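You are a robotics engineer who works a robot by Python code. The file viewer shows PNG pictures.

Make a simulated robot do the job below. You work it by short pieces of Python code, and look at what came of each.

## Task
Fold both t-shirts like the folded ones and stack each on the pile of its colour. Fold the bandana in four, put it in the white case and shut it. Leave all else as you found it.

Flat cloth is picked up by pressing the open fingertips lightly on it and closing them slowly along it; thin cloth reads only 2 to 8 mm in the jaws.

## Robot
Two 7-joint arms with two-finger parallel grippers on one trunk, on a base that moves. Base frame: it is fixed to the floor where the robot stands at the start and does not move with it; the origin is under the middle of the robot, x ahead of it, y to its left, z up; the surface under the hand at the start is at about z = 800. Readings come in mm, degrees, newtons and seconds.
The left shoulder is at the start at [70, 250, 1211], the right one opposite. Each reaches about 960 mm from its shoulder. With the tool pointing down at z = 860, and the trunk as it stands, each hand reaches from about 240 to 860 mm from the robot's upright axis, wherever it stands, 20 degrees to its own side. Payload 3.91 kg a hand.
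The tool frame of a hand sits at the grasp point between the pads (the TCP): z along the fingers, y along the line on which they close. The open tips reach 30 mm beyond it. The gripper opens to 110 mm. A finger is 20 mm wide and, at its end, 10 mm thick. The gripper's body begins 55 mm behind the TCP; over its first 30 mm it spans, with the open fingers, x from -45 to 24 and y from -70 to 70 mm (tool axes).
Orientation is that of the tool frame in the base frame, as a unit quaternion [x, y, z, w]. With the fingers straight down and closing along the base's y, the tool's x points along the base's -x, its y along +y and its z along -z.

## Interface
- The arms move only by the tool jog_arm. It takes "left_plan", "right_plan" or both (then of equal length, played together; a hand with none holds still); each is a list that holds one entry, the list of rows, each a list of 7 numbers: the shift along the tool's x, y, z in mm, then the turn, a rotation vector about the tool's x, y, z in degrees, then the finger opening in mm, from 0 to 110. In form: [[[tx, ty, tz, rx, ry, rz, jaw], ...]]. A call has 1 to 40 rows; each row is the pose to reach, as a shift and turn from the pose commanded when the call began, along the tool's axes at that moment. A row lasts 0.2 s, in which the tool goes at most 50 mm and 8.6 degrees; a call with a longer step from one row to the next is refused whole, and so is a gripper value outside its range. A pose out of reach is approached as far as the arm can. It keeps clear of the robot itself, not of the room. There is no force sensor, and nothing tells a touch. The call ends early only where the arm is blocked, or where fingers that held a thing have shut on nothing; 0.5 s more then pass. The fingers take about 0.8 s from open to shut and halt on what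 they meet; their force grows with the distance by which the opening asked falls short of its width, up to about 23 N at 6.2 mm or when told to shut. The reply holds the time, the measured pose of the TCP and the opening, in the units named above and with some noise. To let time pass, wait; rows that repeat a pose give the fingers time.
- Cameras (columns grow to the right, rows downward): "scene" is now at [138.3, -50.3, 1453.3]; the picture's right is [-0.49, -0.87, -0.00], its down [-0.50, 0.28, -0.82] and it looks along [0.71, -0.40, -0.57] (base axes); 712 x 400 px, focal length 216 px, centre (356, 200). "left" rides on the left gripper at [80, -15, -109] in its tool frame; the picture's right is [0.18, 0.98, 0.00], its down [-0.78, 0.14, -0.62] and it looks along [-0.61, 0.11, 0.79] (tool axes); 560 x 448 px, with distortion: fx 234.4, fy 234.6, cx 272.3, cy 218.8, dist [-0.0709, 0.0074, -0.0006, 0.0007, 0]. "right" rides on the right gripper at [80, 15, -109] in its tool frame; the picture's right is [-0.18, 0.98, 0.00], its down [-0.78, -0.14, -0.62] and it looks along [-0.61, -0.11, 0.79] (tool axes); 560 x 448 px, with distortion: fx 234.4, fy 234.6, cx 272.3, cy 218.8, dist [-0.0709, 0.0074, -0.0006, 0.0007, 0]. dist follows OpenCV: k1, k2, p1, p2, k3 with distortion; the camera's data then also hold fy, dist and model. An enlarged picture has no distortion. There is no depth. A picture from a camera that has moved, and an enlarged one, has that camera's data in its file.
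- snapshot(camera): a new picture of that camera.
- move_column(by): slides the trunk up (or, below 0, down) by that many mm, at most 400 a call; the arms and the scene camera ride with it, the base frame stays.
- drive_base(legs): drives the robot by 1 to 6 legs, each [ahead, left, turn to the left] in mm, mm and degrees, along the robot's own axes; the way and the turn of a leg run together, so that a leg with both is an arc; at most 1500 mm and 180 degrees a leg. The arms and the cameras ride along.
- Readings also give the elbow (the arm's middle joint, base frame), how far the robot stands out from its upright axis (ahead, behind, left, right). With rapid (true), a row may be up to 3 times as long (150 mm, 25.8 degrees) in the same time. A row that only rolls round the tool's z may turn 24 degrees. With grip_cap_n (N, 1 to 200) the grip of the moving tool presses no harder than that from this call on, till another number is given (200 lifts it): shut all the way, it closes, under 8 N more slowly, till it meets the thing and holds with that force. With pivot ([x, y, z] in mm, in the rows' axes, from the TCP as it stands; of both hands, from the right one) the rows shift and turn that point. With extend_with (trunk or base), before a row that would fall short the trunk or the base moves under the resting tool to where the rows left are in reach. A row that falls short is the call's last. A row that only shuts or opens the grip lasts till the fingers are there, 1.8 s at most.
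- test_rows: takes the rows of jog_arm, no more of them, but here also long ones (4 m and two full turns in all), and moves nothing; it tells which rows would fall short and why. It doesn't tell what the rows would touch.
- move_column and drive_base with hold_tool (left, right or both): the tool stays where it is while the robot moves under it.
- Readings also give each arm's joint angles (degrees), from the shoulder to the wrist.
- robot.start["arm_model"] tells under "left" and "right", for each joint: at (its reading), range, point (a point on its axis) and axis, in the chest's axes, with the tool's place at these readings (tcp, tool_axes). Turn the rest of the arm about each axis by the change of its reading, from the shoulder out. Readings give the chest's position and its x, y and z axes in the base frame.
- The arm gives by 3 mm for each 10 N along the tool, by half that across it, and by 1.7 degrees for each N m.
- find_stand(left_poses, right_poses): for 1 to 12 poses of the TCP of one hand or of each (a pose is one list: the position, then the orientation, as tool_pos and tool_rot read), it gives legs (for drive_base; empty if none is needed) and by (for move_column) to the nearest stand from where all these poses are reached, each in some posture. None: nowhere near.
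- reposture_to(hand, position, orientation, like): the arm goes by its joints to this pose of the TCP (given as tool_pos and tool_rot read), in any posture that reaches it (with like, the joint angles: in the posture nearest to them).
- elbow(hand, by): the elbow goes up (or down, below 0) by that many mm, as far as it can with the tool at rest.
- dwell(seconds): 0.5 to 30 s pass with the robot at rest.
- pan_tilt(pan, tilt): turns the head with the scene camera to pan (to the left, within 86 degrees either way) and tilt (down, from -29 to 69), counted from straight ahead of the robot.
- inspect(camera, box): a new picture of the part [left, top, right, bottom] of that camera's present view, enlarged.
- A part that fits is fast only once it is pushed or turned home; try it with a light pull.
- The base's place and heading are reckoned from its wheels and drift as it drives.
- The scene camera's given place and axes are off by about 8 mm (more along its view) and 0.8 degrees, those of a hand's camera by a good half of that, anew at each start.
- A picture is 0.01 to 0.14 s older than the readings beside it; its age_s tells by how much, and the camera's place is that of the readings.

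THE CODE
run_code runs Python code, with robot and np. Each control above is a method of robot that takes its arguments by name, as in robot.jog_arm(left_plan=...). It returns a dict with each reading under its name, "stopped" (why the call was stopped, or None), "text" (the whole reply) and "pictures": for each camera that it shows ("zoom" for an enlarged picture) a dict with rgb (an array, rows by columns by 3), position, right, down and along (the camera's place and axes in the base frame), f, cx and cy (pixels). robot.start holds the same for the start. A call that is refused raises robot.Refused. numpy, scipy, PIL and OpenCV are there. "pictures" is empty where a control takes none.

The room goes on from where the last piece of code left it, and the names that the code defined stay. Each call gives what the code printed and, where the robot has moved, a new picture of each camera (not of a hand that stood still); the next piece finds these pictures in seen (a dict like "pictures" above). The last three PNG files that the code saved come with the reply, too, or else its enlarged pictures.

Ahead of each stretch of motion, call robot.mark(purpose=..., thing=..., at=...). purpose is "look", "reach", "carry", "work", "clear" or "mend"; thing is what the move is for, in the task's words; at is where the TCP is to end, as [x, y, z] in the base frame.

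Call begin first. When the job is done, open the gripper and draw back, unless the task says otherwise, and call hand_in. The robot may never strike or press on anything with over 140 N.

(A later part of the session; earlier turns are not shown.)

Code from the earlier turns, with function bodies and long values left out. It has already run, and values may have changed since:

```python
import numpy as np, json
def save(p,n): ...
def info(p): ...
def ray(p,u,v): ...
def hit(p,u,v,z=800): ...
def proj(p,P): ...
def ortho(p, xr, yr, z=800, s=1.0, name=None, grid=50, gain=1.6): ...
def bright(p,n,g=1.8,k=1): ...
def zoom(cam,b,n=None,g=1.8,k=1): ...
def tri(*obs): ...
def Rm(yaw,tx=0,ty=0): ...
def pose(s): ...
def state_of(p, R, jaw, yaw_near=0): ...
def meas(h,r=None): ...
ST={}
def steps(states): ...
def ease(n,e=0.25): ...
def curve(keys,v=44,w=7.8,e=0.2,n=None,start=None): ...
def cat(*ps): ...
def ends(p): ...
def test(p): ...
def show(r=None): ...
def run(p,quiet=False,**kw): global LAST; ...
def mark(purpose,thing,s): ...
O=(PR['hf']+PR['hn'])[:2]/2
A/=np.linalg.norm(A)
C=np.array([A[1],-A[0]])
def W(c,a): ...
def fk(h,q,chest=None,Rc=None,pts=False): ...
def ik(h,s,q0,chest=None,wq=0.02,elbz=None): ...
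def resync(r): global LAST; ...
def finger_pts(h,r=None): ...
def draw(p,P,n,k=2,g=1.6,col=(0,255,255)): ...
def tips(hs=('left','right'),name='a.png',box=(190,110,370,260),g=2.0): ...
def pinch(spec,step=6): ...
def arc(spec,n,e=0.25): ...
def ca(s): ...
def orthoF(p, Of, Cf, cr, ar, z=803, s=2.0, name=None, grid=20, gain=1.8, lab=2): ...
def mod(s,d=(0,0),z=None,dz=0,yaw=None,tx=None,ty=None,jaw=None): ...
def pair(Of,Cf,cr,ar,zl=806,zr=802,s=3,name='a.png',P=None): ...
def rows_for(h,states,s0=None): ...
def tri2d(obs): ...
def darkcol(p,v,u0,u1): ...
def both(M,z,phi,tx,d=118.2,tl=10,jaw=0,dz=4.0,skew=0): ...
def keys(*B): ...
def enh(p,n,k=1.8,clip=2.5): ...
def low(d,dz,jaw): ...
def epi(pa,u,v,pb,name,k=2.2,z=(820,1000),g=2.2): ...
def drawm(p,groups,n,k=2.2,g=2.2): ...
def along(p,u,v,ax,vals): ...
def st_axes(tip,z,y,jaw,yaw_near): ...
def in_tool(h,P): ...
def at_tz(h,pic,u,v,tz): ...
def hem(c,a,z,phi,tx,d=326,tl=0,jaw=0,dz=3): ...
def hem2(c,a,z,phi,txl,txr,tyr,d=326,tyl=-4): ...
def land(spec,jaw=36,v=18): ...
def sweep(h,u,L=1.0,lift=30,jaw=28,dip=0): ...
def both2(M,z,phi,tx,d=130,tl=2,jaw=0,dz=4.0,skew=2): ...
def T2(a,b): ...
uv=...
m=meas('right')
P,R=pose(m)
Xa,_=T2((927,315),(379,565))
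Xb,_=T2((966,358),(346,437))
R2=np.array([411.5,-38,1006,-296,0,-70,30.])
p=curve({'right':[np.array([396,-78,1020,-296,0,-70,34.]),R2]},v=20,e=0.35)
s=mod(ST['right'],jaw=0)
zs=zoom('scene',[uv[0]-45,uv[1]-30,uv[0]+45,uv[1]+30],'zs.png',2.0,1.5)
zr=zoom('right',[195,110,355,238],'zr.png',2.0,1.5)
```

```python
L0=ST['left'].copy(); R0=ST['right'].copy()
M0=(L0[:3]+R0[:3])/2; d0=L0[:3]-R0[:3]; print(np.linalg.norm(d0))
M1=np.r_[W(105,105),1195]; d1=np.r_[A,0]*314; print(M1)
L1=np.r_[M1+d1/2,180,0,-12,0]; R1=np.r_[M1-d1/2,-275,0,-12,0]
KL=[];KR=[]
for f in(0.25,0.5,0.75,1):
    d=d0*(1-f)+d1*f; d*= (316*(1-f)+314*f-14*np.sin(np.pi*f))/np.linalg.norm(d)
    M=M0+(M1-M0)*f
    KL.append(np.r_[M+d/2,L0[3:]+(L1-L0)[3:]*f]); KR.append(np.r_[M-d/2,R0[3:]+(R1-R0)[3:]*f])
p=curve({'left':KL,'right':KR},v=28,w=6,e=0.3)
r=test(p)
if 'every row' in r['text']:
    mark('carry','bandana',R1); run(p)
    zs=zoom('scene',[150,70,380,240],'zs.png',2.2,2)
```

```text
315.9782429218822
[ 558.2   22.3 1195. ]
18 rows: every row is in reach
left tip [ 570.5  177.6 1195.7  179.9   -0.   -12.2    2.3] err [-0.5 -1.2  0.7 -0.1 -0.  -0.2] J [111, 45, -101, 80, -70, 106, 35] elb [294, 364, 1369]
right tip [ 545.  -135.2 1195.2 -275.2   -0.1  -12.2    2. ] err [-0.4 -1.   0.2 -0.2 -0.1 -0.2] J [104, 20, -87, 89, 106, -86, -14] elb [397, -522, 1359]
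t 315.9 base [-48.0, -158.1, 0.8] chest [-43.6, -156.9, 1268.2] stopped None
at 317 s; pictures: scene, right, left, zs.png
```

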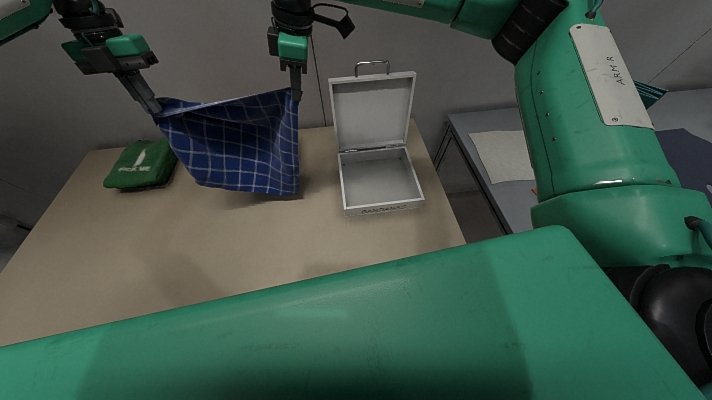

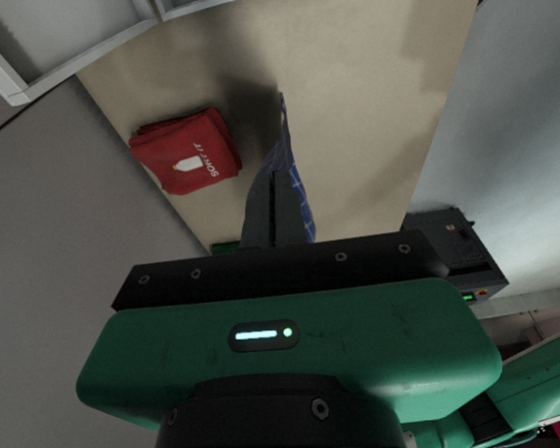

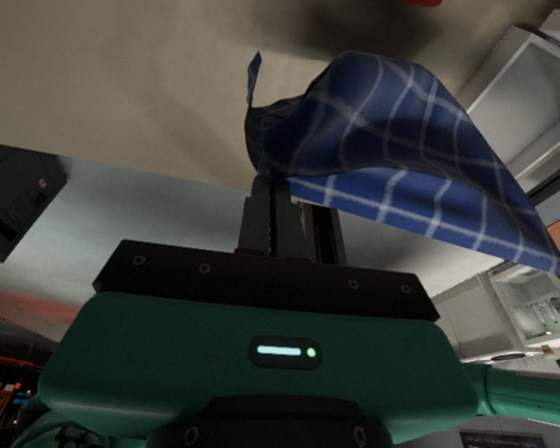

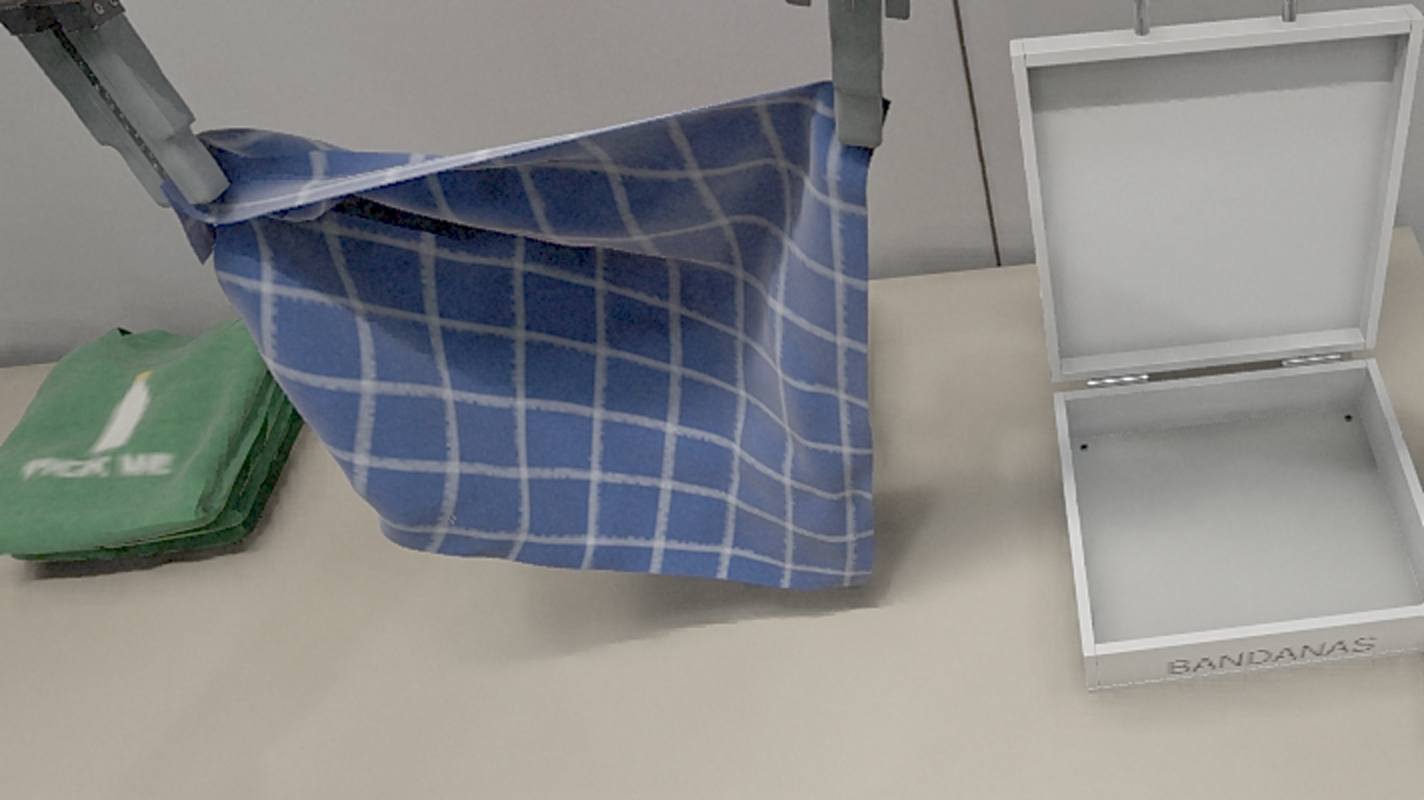

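```python
pl=robot.snapshot(camera='left')['pictures']['left']; pr=robot.snapshot(camera='right')['pictures']['right']
print('K3',tri((zs,871/2,584/2),(pr,281,92)))
zl=zoom('left',[200,30,420,206],'zl.png',2.4,2)
zs3=zoom('scene',[135,80,235,150],'zs3.png',2.4,2)
drawm
print([ (z,np.round(hit(pl,260,51,z))) for z in(860,900,940)])
```

```text
K3 (array([532.3, -54.8, 834.3]), [1.0, 1.0])
[(860, array([564., 211., 860.])), (900, array([574., 209., 900.])), (940, array([584., 207., 940.]))]
at 317 s; pictures: zl.png, zs3.png
```

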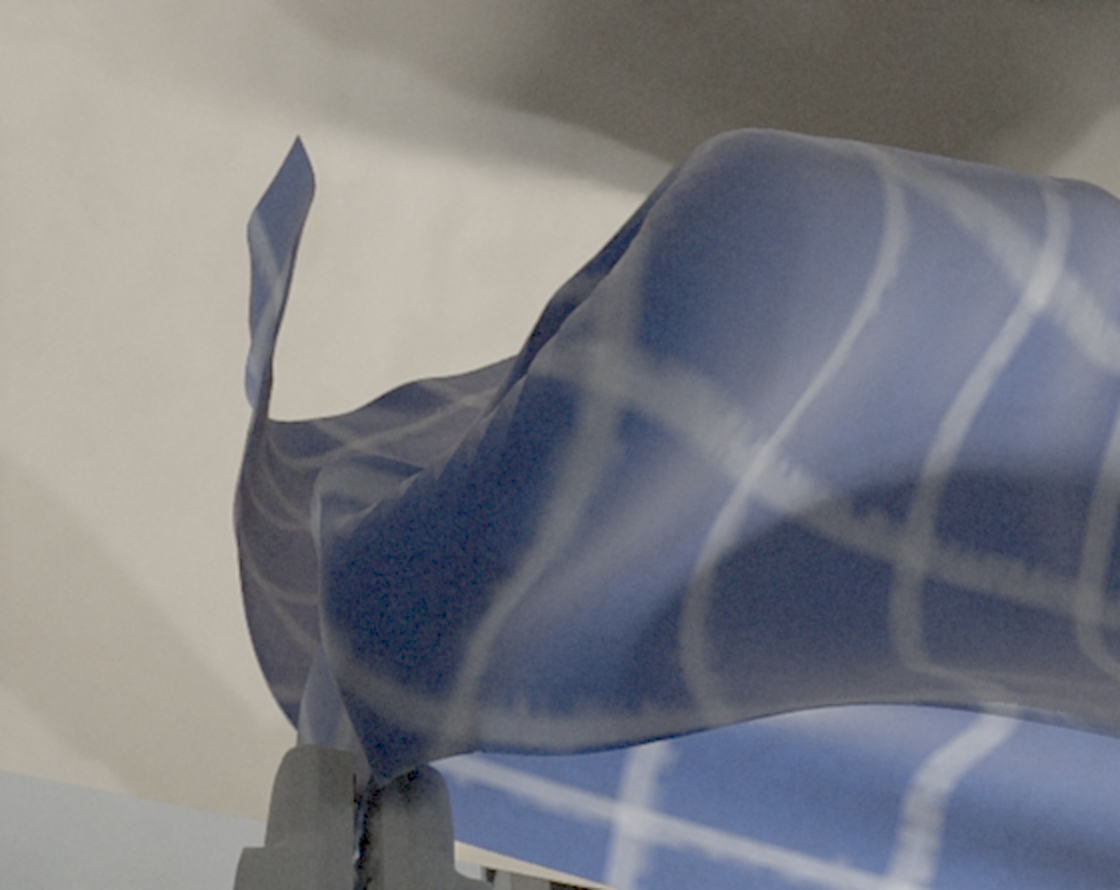

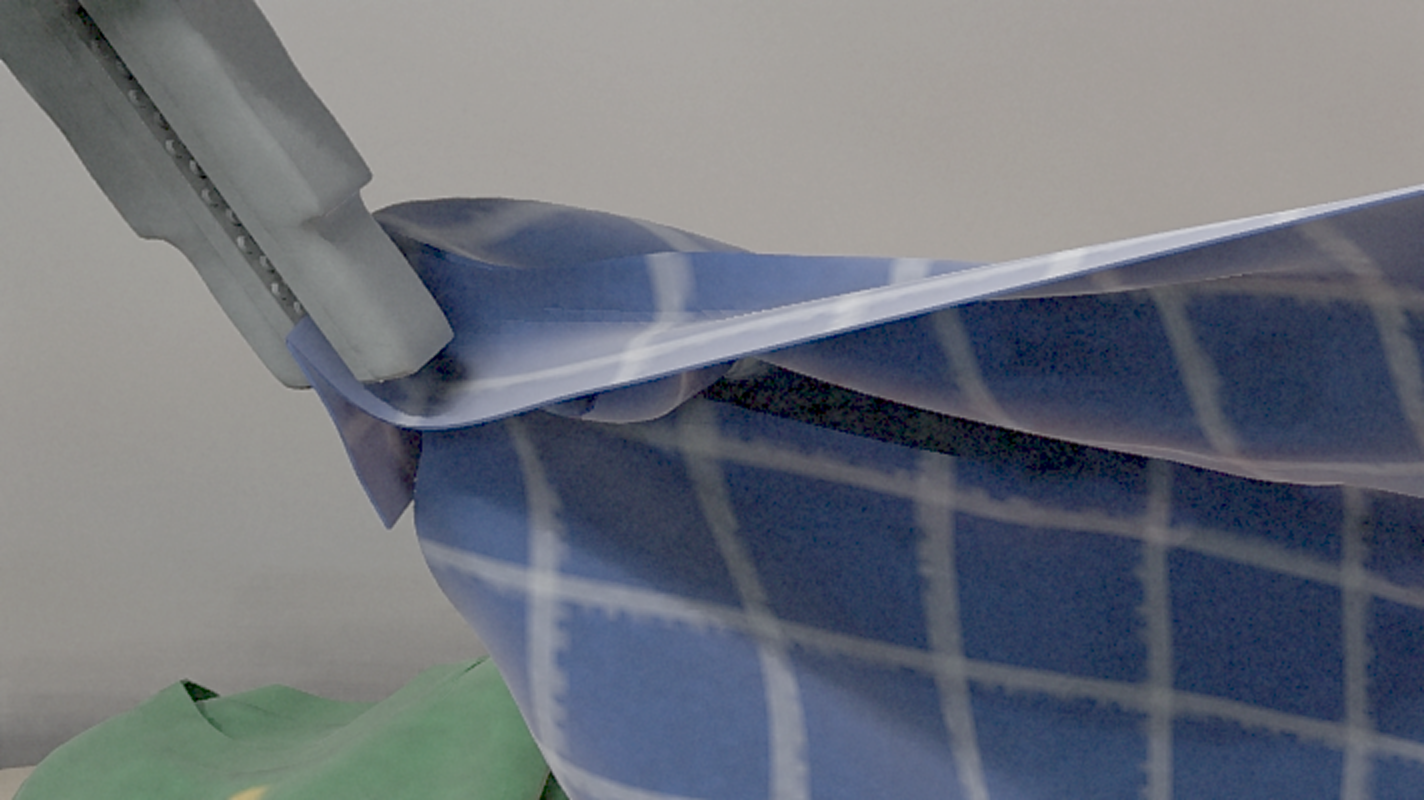

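```python
def SR(c,a,z,tx=0,ty=0,yaw=-275,jaw=0): return np.r_[W(c,a),z,yaw,tx,ty,jaw]
def SL(c,a,z,tx=0,ty=0,yaw=177,jaw=0): return np.r_[W(c,a),z,yaw,tx,ty,jaw]
KR=[SR(180,-12,1182,0,-8),SR(178,-15,1140,2,-6),SR(120,-38,1085,8,-4),SR(10,-50,990,18,-2),SR(-100,-52,895,28,0),SR(-190,-52,816,35,0)]
KL=[SL(178,292,1125,0,-14),SL(176,288,1075,0,-14),SL(120,265,1020,0,-12),SL(15,253,930,0,-8),SL(-70,252,858,0,-4),SL(-128,252,812,0,0)]
for a,b in zip(KL,KR): print(round(np.linalg.norm(a[:3]-b[:3])),end=' ')
p=curve({'left':KL,'right':KR},v=24,w=6,e=0.2)
r=test(p)
```

```text
309 310 310 309 308 310 36 rows: every row is in reach
at 317 s; pictures: scene
```

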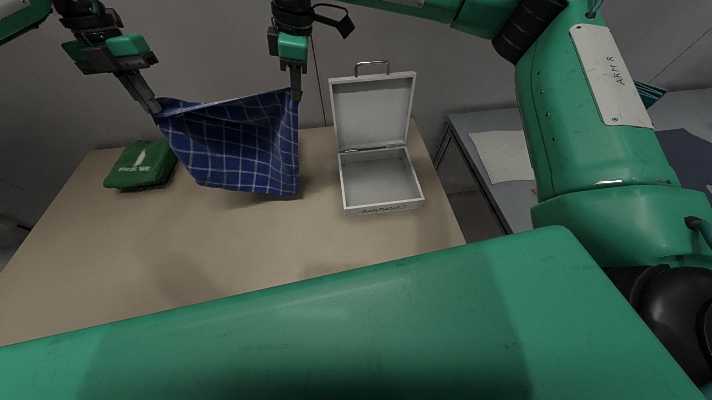

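```python
KR[0]=SR(188,-12,1180,0,-8); KR[1]=SR(168,-18,1142,2,-6); KR[2]=SR(108,-38,1085,8,-4)
KL[0]=SL(186,292,1122,0,-14); KL[1]=SL(166,285,1078,0,-14); KL[2]=SL(108,265,1020,0,-12)
p=curve({'left':KL,'right':KR},v=26,w=6,e=0.2)
r=test(p)
if 'every row' in r['text']:
    mark('work','bandana',KR[-1]); run(p)
    zs=zoom('scene',[150,150,380,300],'zs.png',2.0,2)
    orthoF(zs,O,C,(-280,260),(-130,400),802,2.2,'o.png',50,2.0)
```

```text
33 rows: every row is in reach
left tip [337.5 187.5 812.3 177.1   0.1  -0.3   2.3] err [-0.4 -0.3  0.3  0.1  0.1 -0.3] J [79, 68, -120, 123, -118, 60, 60] elb [175, 459, 1226]
right tip [ 251.2 -110.7  816.5 -275.2   35.    -0.     2. ] err [-0.2 -0.6  0.5 -0.2  0.  -0. ] J [73, -11, -131, 120, 38, -100, 62] elb [392, -312, 1141]
t 324.4 base [-48.0, -158.1, 0.8] chest [-45.5, -155.7, 1266.3] stopped None
at 324 s; pictures: scene, right, left, zs.png, o.png
```

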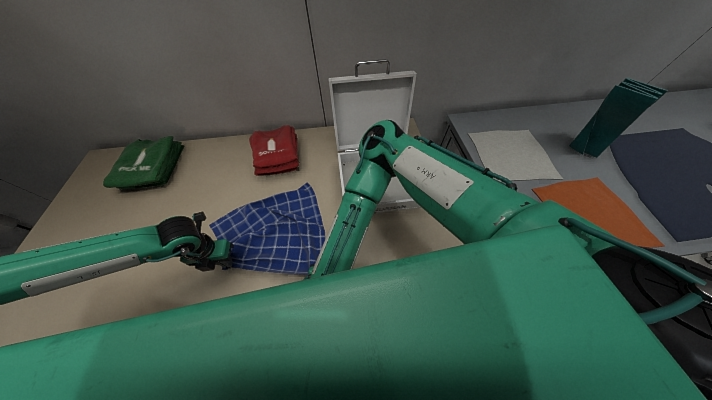

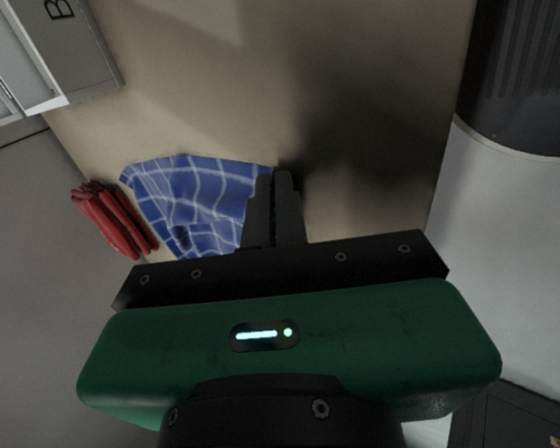

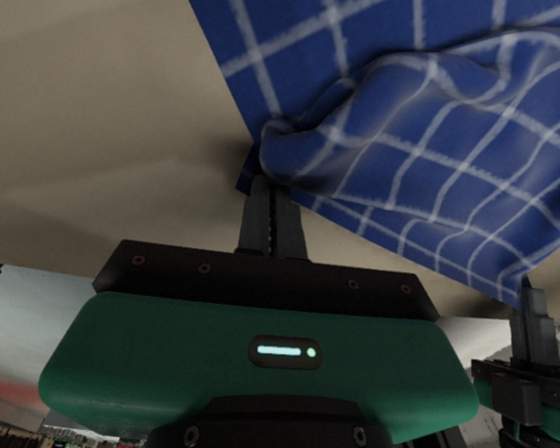

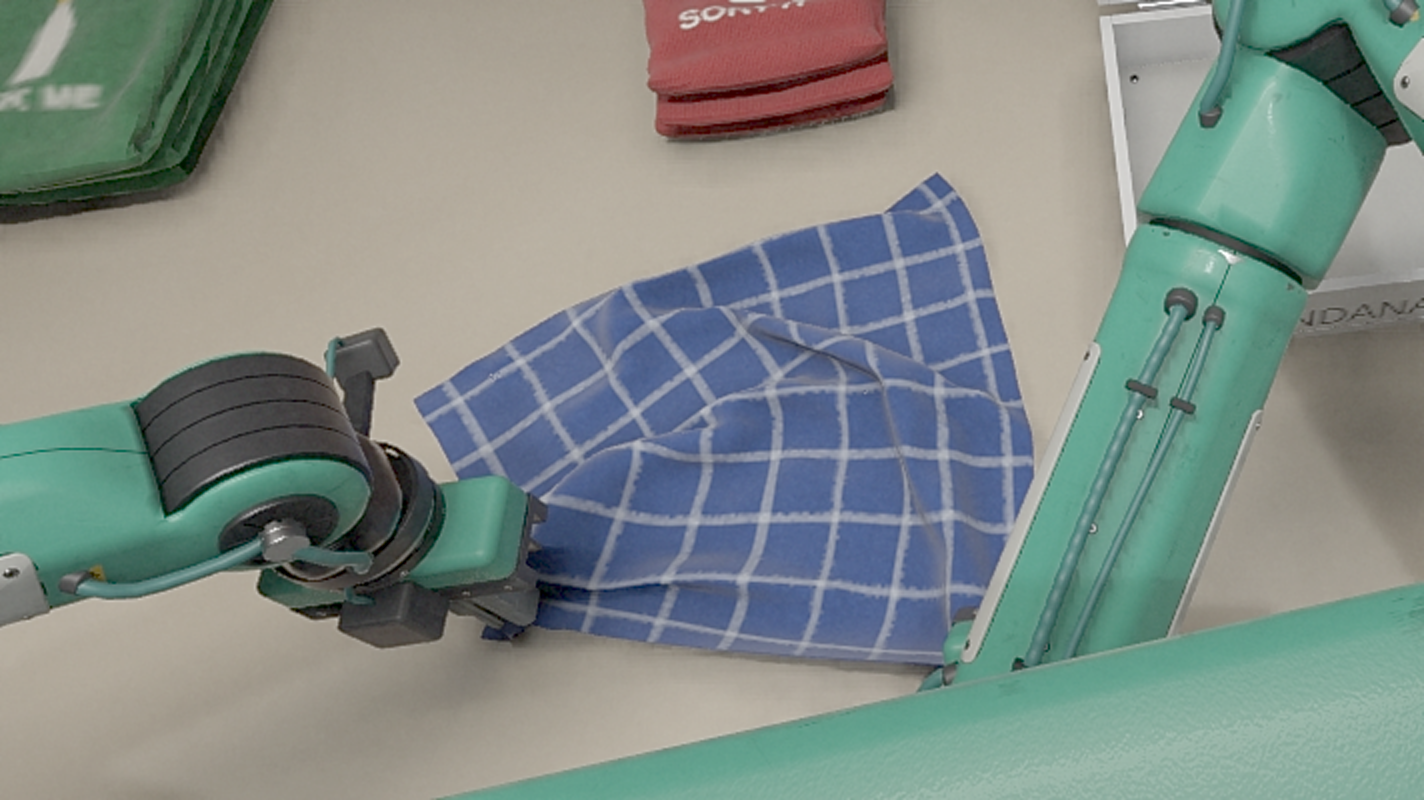

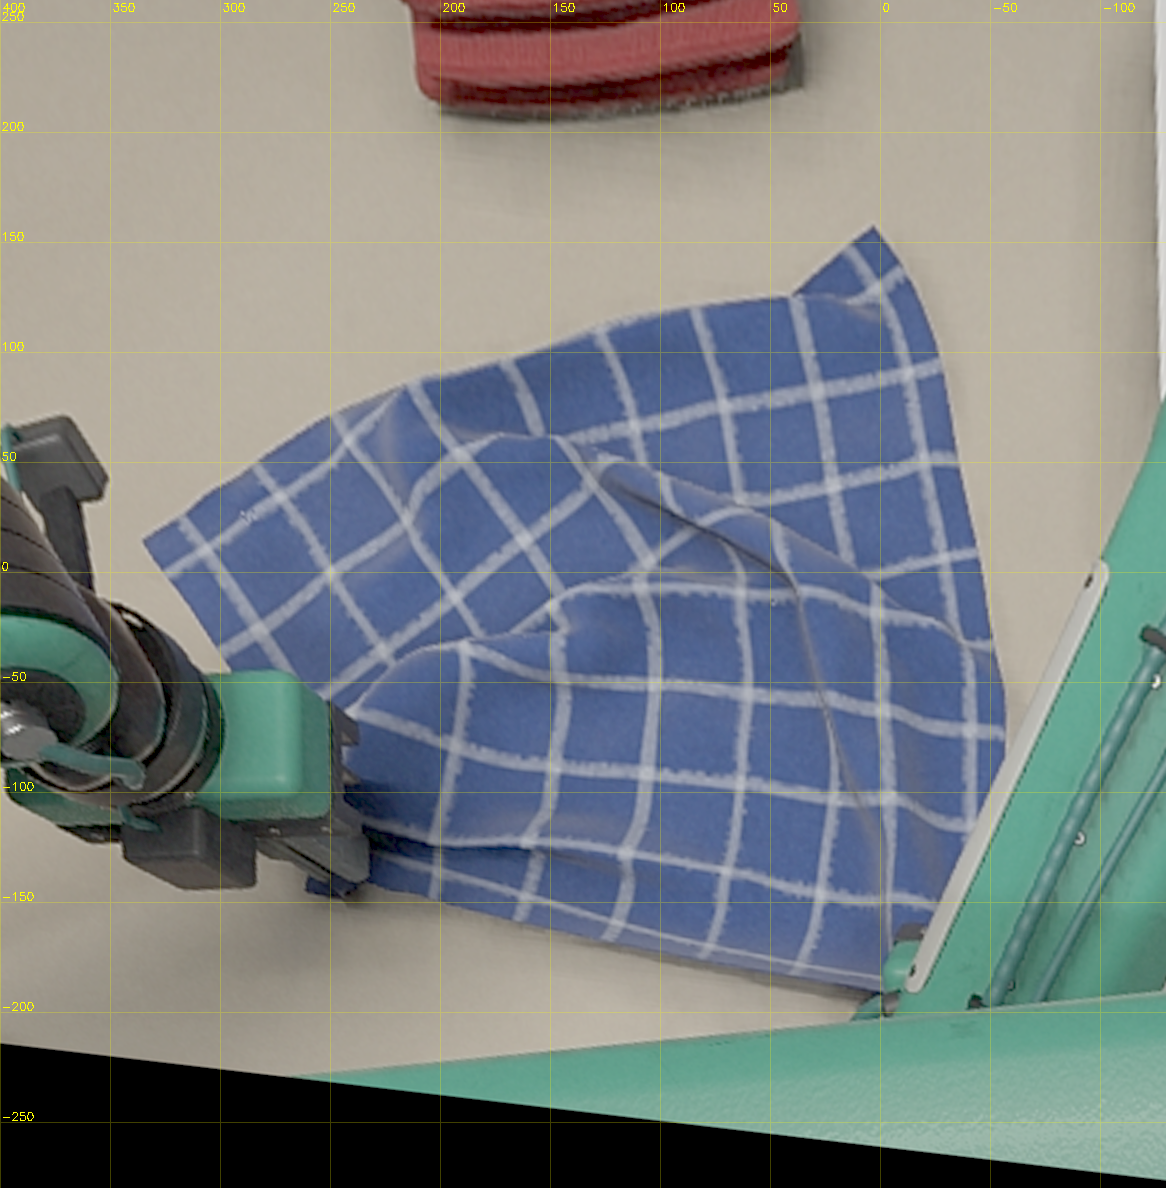

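```python
L0=ST['left'].copy(); R0=ST['right'].copy()
p0_={'left':np.array([mod(L0,jaw=18),mod(L0,dz=3,jaw=34),mod(L0,A*4,dz=14,jaw=40)]),'right':np.array([R0]*3)}
KL=[mod(L0,A*25,z=880,yaw=165,jaw=44),np.array([365,250,960,130,0,25,50.]),np.array([385,215,1000,100,0,52,56.]),np.array([395,175,1010,85,0,62,60.])]
KR=[mod(R0,(8,4),z=880,tx=28),np.array([300,-85,1040,-275,14,4,0.]),np.array([360,-55,1220,-275,4,10,0.]),np.array([400,-40,1345,-275,0,14,0.])]
p=cat(p0_,curve({'left':KL,'right':KR},v=38,e=0.25,start=ends(p0_)))
r=test(p)
```

```text
25 rows: every row is in reach
at 324 s; pictures: scene
```

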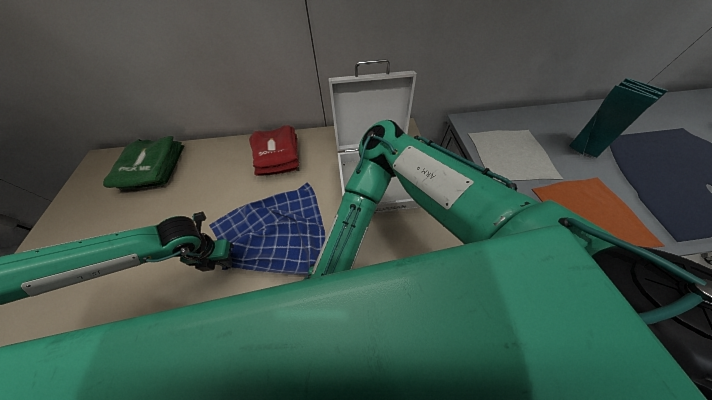

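```python
mark('mend','bandana',KR[-1]); run(p)
ps=robot.snapshot(camera='scene')['pictures']['scene']
zs=zoom('scene',[170,20,400,250],'zs.png',2.2,2.2)
zl=zoom('left',[150,20,400,220],'zl.png',2.2,2)
```

```text
left tip [ 395.6  174.9 1009.5   85.1   -0.1   61.8   59.3] err [ 0.6 -0.1 -0.5  0.1 -0.1 -0.2] J [96, 81, -120, 105, -27, 63, -104] elb [92, 486, 1266]
right tip [ 399.8  -40.6 1345.2 -275.     0.2   14.1    2. ] err [-0.2 -0.6  0.2 -0.   0.2  0.1] J [132, -5, -96, 76, 131, -106, -5] elb [320, -352, 1532]
t 330.7 base [-48.0, -158.1, 0.8] chest [-45.5, -155.1, 1267.5] stopped None
at 334 s; pictures: scene, right, left, zs.png, zl.png
```

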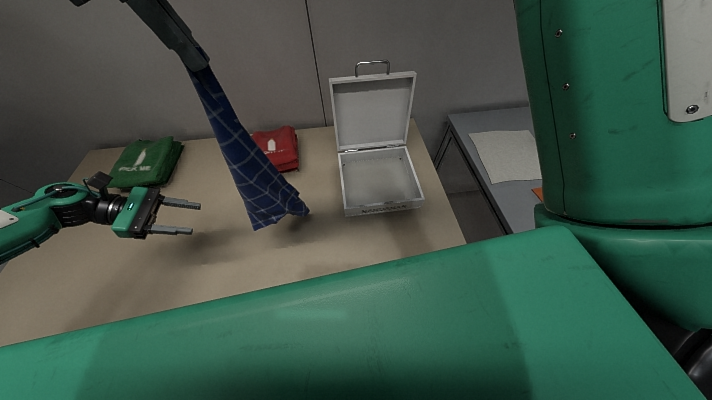

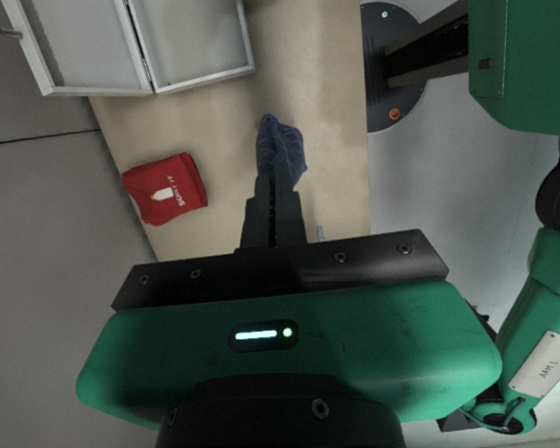

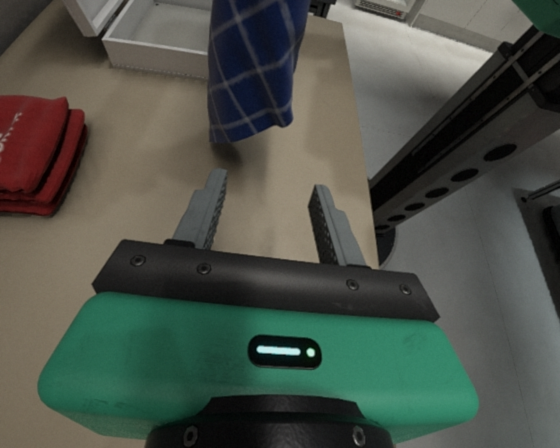

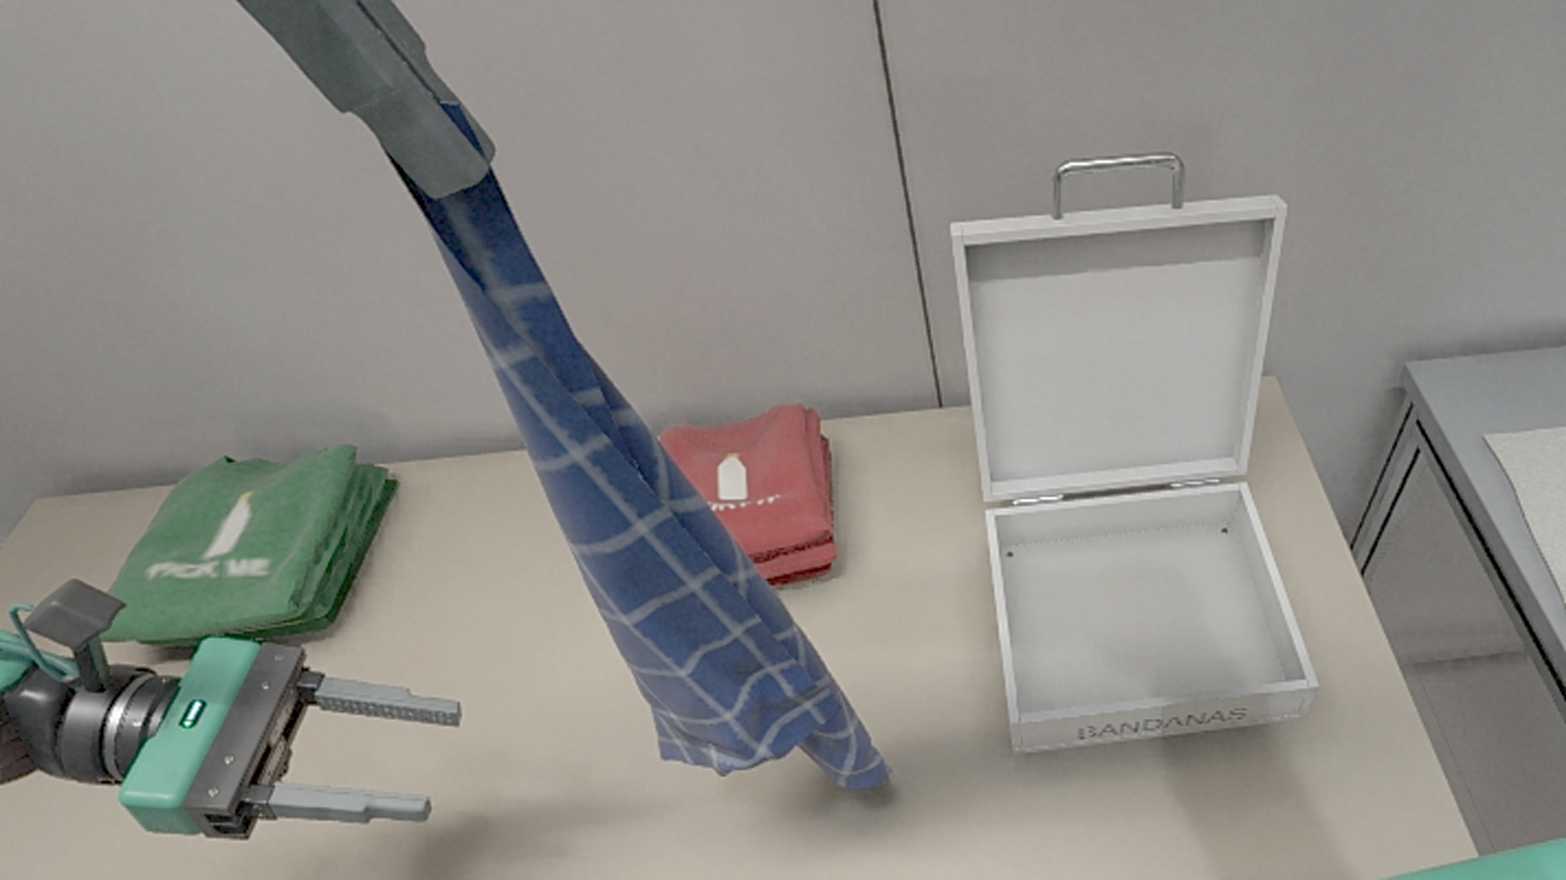

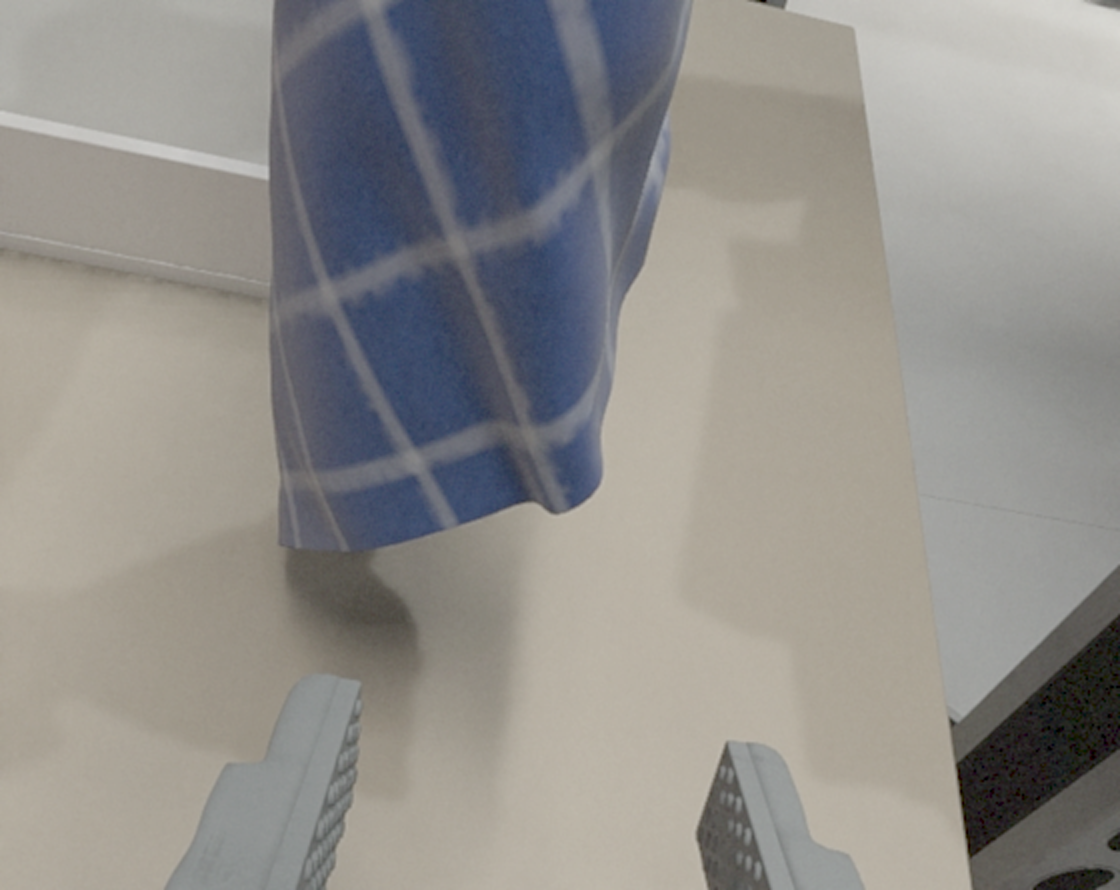

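```python
zs=zoom('scene',[235,170,325,240],'zs.png',2.4,2)
zr=zoom('right',[240,105,330,200],'zr.png',2.4,2)
pl=robot.snapshot(camera='left')['pictures']['left']; bright(pl,'l.png',2.2,2)
```

```text
at 334 s; pictures: zs.png, zr.png, l.png
```

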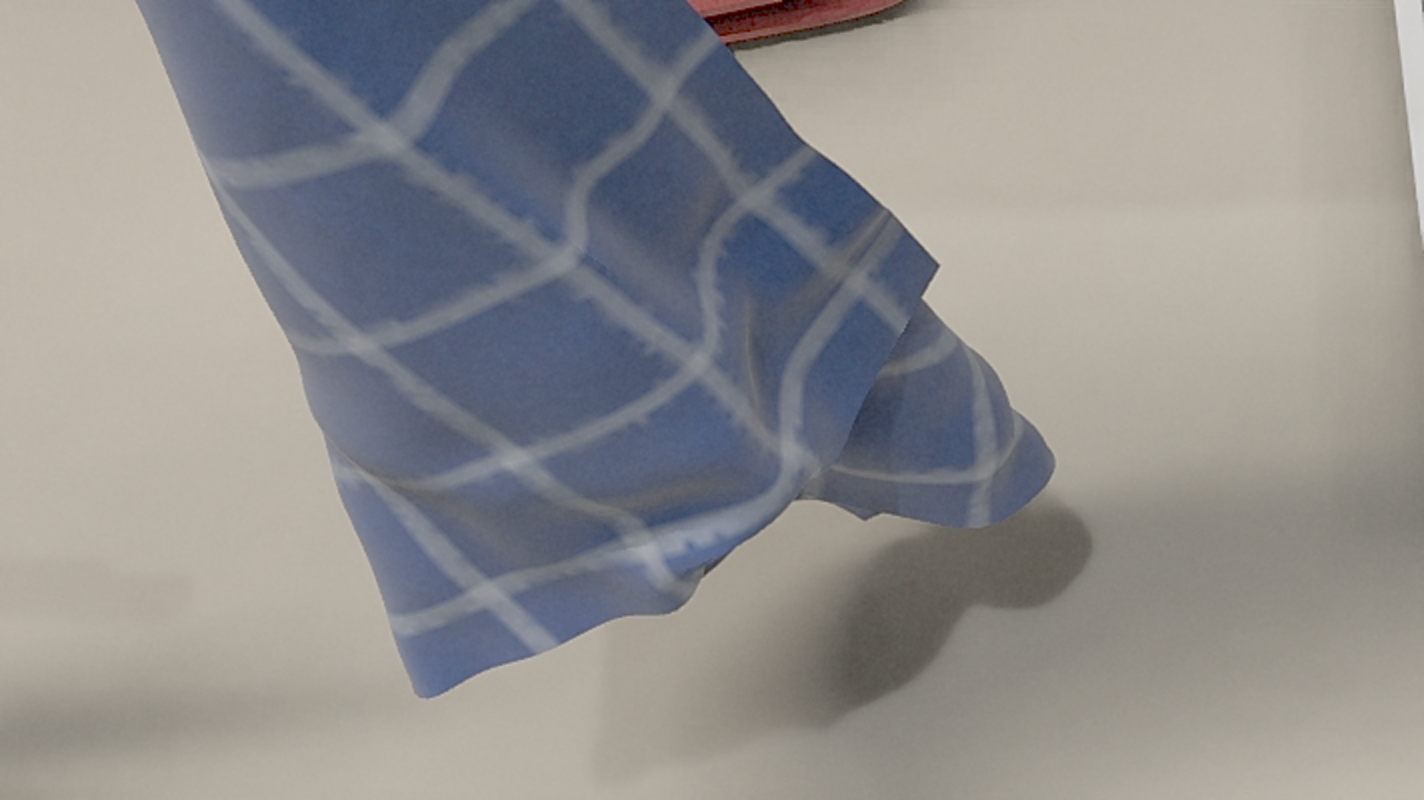

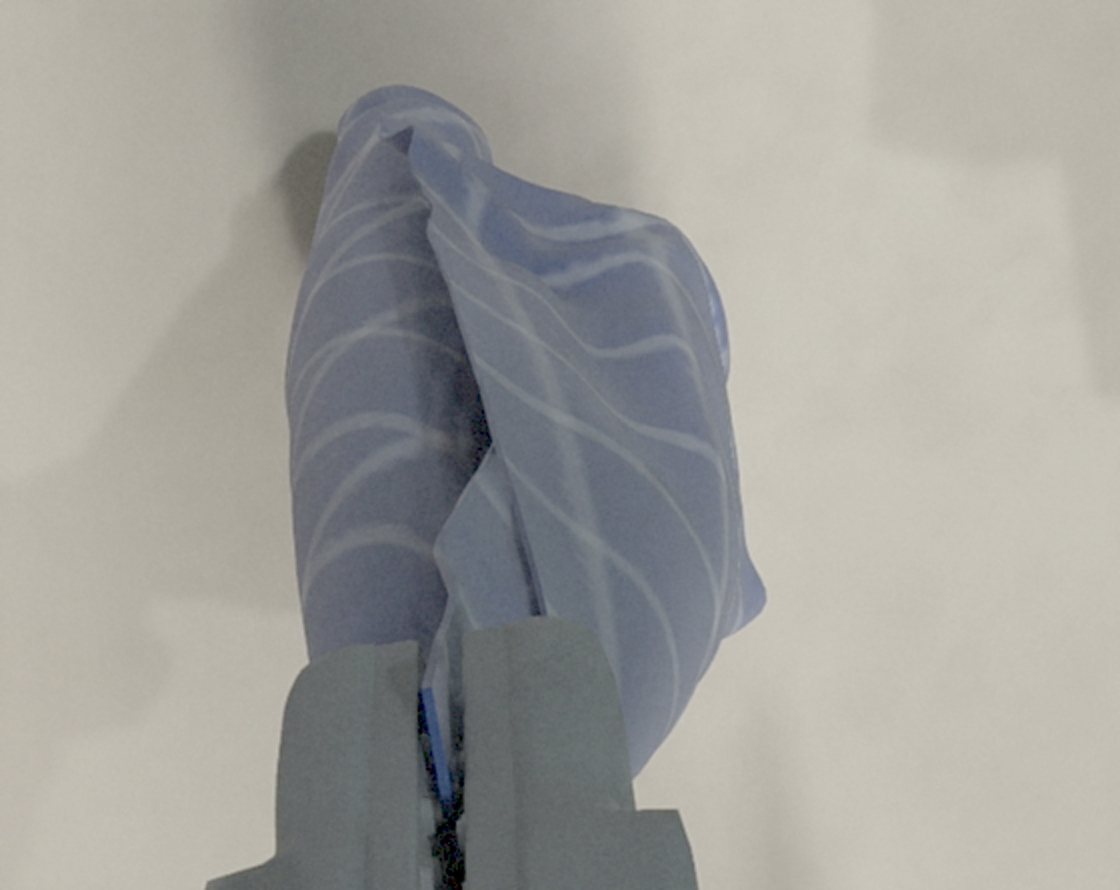

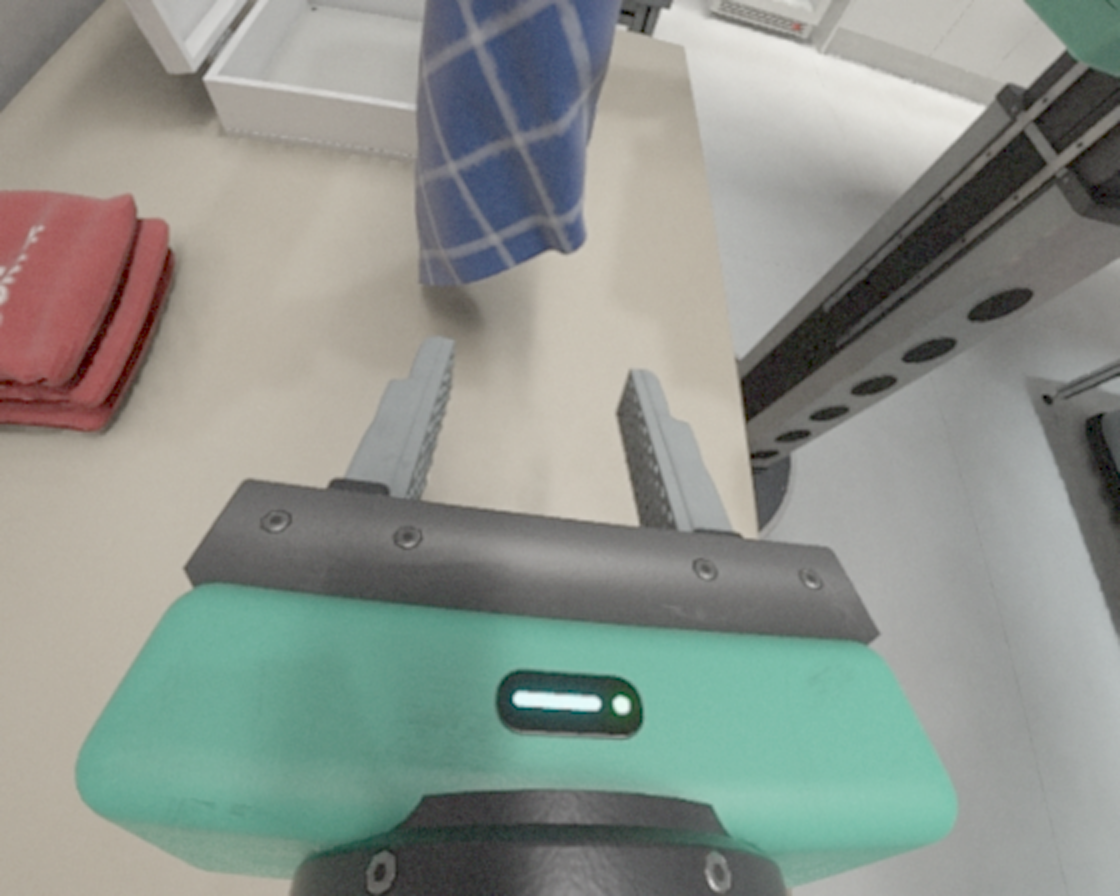

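```python
for n,a,b in[('K1',(938,265),(413,127)),('K1b',(938,265),(382,134)),('edge s1',(900,218),(410,165)),('edge s2',(815,150),(432,205)),('bottom s1',(905,330),(462,158)),('cross1',(857,283),(455,175)),('cross s2',(792,460),(650,218)),('cross e2s2',(703,362),(640,257)),('cross e2 s1',(752,200),(500,270)),('bot left',(425,697),(765,600))]:
    print(n,T2(a,b))
for z in(960,980,1000): print(np.round(hit(zs,469,132.5,z)),np.round(proj(zr,hit(zs,469,132.5,z))*2))
```

```text
K1 (array([ 408.2,  -87.3, 1010.3]), [1.4, 1.4])
K1b (array([ 415.2,  -86.7, 1000.8]), [0.4, 0.4])
edge s1 (array([ 409.9,  -81.7, 1027.4]), [2.6, 2.6])
edge s2 (array([ 405.2,  -73.1, 1062. ]), [1.4, 1.4])
bottom s1 (array([400.1, -77.8, 999.1]), [0.5, 0.5])
cross1 (array([ 401. ,  -73.7, 1019.7]), [1.2, 1.2])
cross s2 (array([ 363.9,  -55.4, 1010.8]), [0.6, 0.6])
cross e2s2 (array([ 368. ,  -49.4, 1047.9]), [2.4, 2.4])
cross e2 s1 (array([ 395.9,  -59.1, 1060.7]), [2.0, 2.0])
bot left (array([353.9,  43.4, 951.5]), [0.6, 0.6])
[444. -80. 960.] [281. 195.]
[430. -83. 980.] [327. 165.]
[ 416.  -87. 1000.] [378. 132.]
at 334 s; pictures: none, as the robot has not moved
```

```python
R1=np.array([500,-5,1345,-435,0,14,0.]); L1=np.array([405,52,1032,167,0,66,36.])
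p=curve({'left':[np.array([375,135,1022,126,0,64,48.]),L1],'right':[np.array([455,-22,1345,-355,0,14,0.]),R1]},v=30,w=7.2,e=0.25)
r=test(p)
if 'every row' in r['text']:
    mark('mend','bandana',L1); run(p)
    ps=robot.snapshot(camera='scene')['pictures']['scene']
    uv=proj(ps,np.array([470,35,1003.])); print(uv)
    zs=zoom('scene',[uv[0]-50,uv[1]-35,uv[0]+50,uv[1]+35],'zs.png',2.3,2)
    zl=zoom('left',[170,60,370,220],'zl.png',2.3,2)
```

```text
30 rows: left hand would fall short: row 21, 22, 23, 24, 25, 26, 27, 28, 29, 30 (row 21: joint 4 at its end (1 is at the shoulder); short by 8.0 mm and 3.0 degrees; the last pose is in reach with the trunk moved by 100.0 mm; with extend_with the robot looks for a place from which the rows are in reach)
at 334 s; pictures: scene
```

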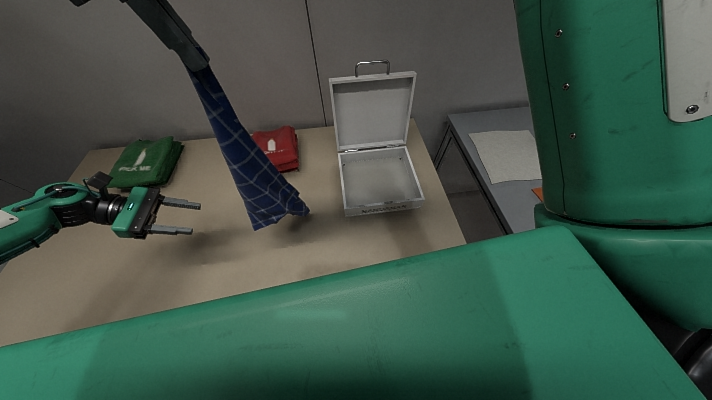

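```python
R1=np.array([560,-20,1345,-440,0,14,0.]); L1=np.array([470,44,1032,162,0,64,36.])
p=curve({'left':[np.array([425,135,1022,124,0,63,48.]),L1],'right':[np.array([490,-30,1345,-357,0,14,0.]),R1]},v=30,w=7.2,e=0.25)
r=test(p)
if 'every row' in r['text']:
    mark('mend','bandana',L1); run(p)
    ps=robot.snapshot(camera='scene')['pictures']['scene']
    uv=proj(ps,np.array([535,20,1003.])); print(uv)
    zs=zoom('scene',[uv[0]-50,uv[1]-35,uv[0]+50,uv[1]+35],'zs.png',2.3,2)
    zl=zoom('left',[170,60,370,220],'zl.png',2.3,2)
```

```text
31 rows: every row is in reach
left tip [ 469.8   43.5 1032.3  162.     0.    64.    37.1] err [-0.2 -0.5  0.3 -0.   0.   0. ] J [1, 32, -15, 141, -164, 66, 21] elb [40, 299, 925]
right tip [ 559.3  -21.4 1345.6 -440.     0.1   14.     2. ] err [-0.7 -1.4  0.6 -0.   0.1  0. ] J [127, -2, -107, 56, 140, -87, 136] elb [346, -369, 1502]
t 343.6 base [-48.0, -158.1, 0.8] chest [-45.3, -156.9, 1267.1] stopped None
[258.8 164.7]
at 345 s; pictures: scene, right, left, zs.png, zl.png
```

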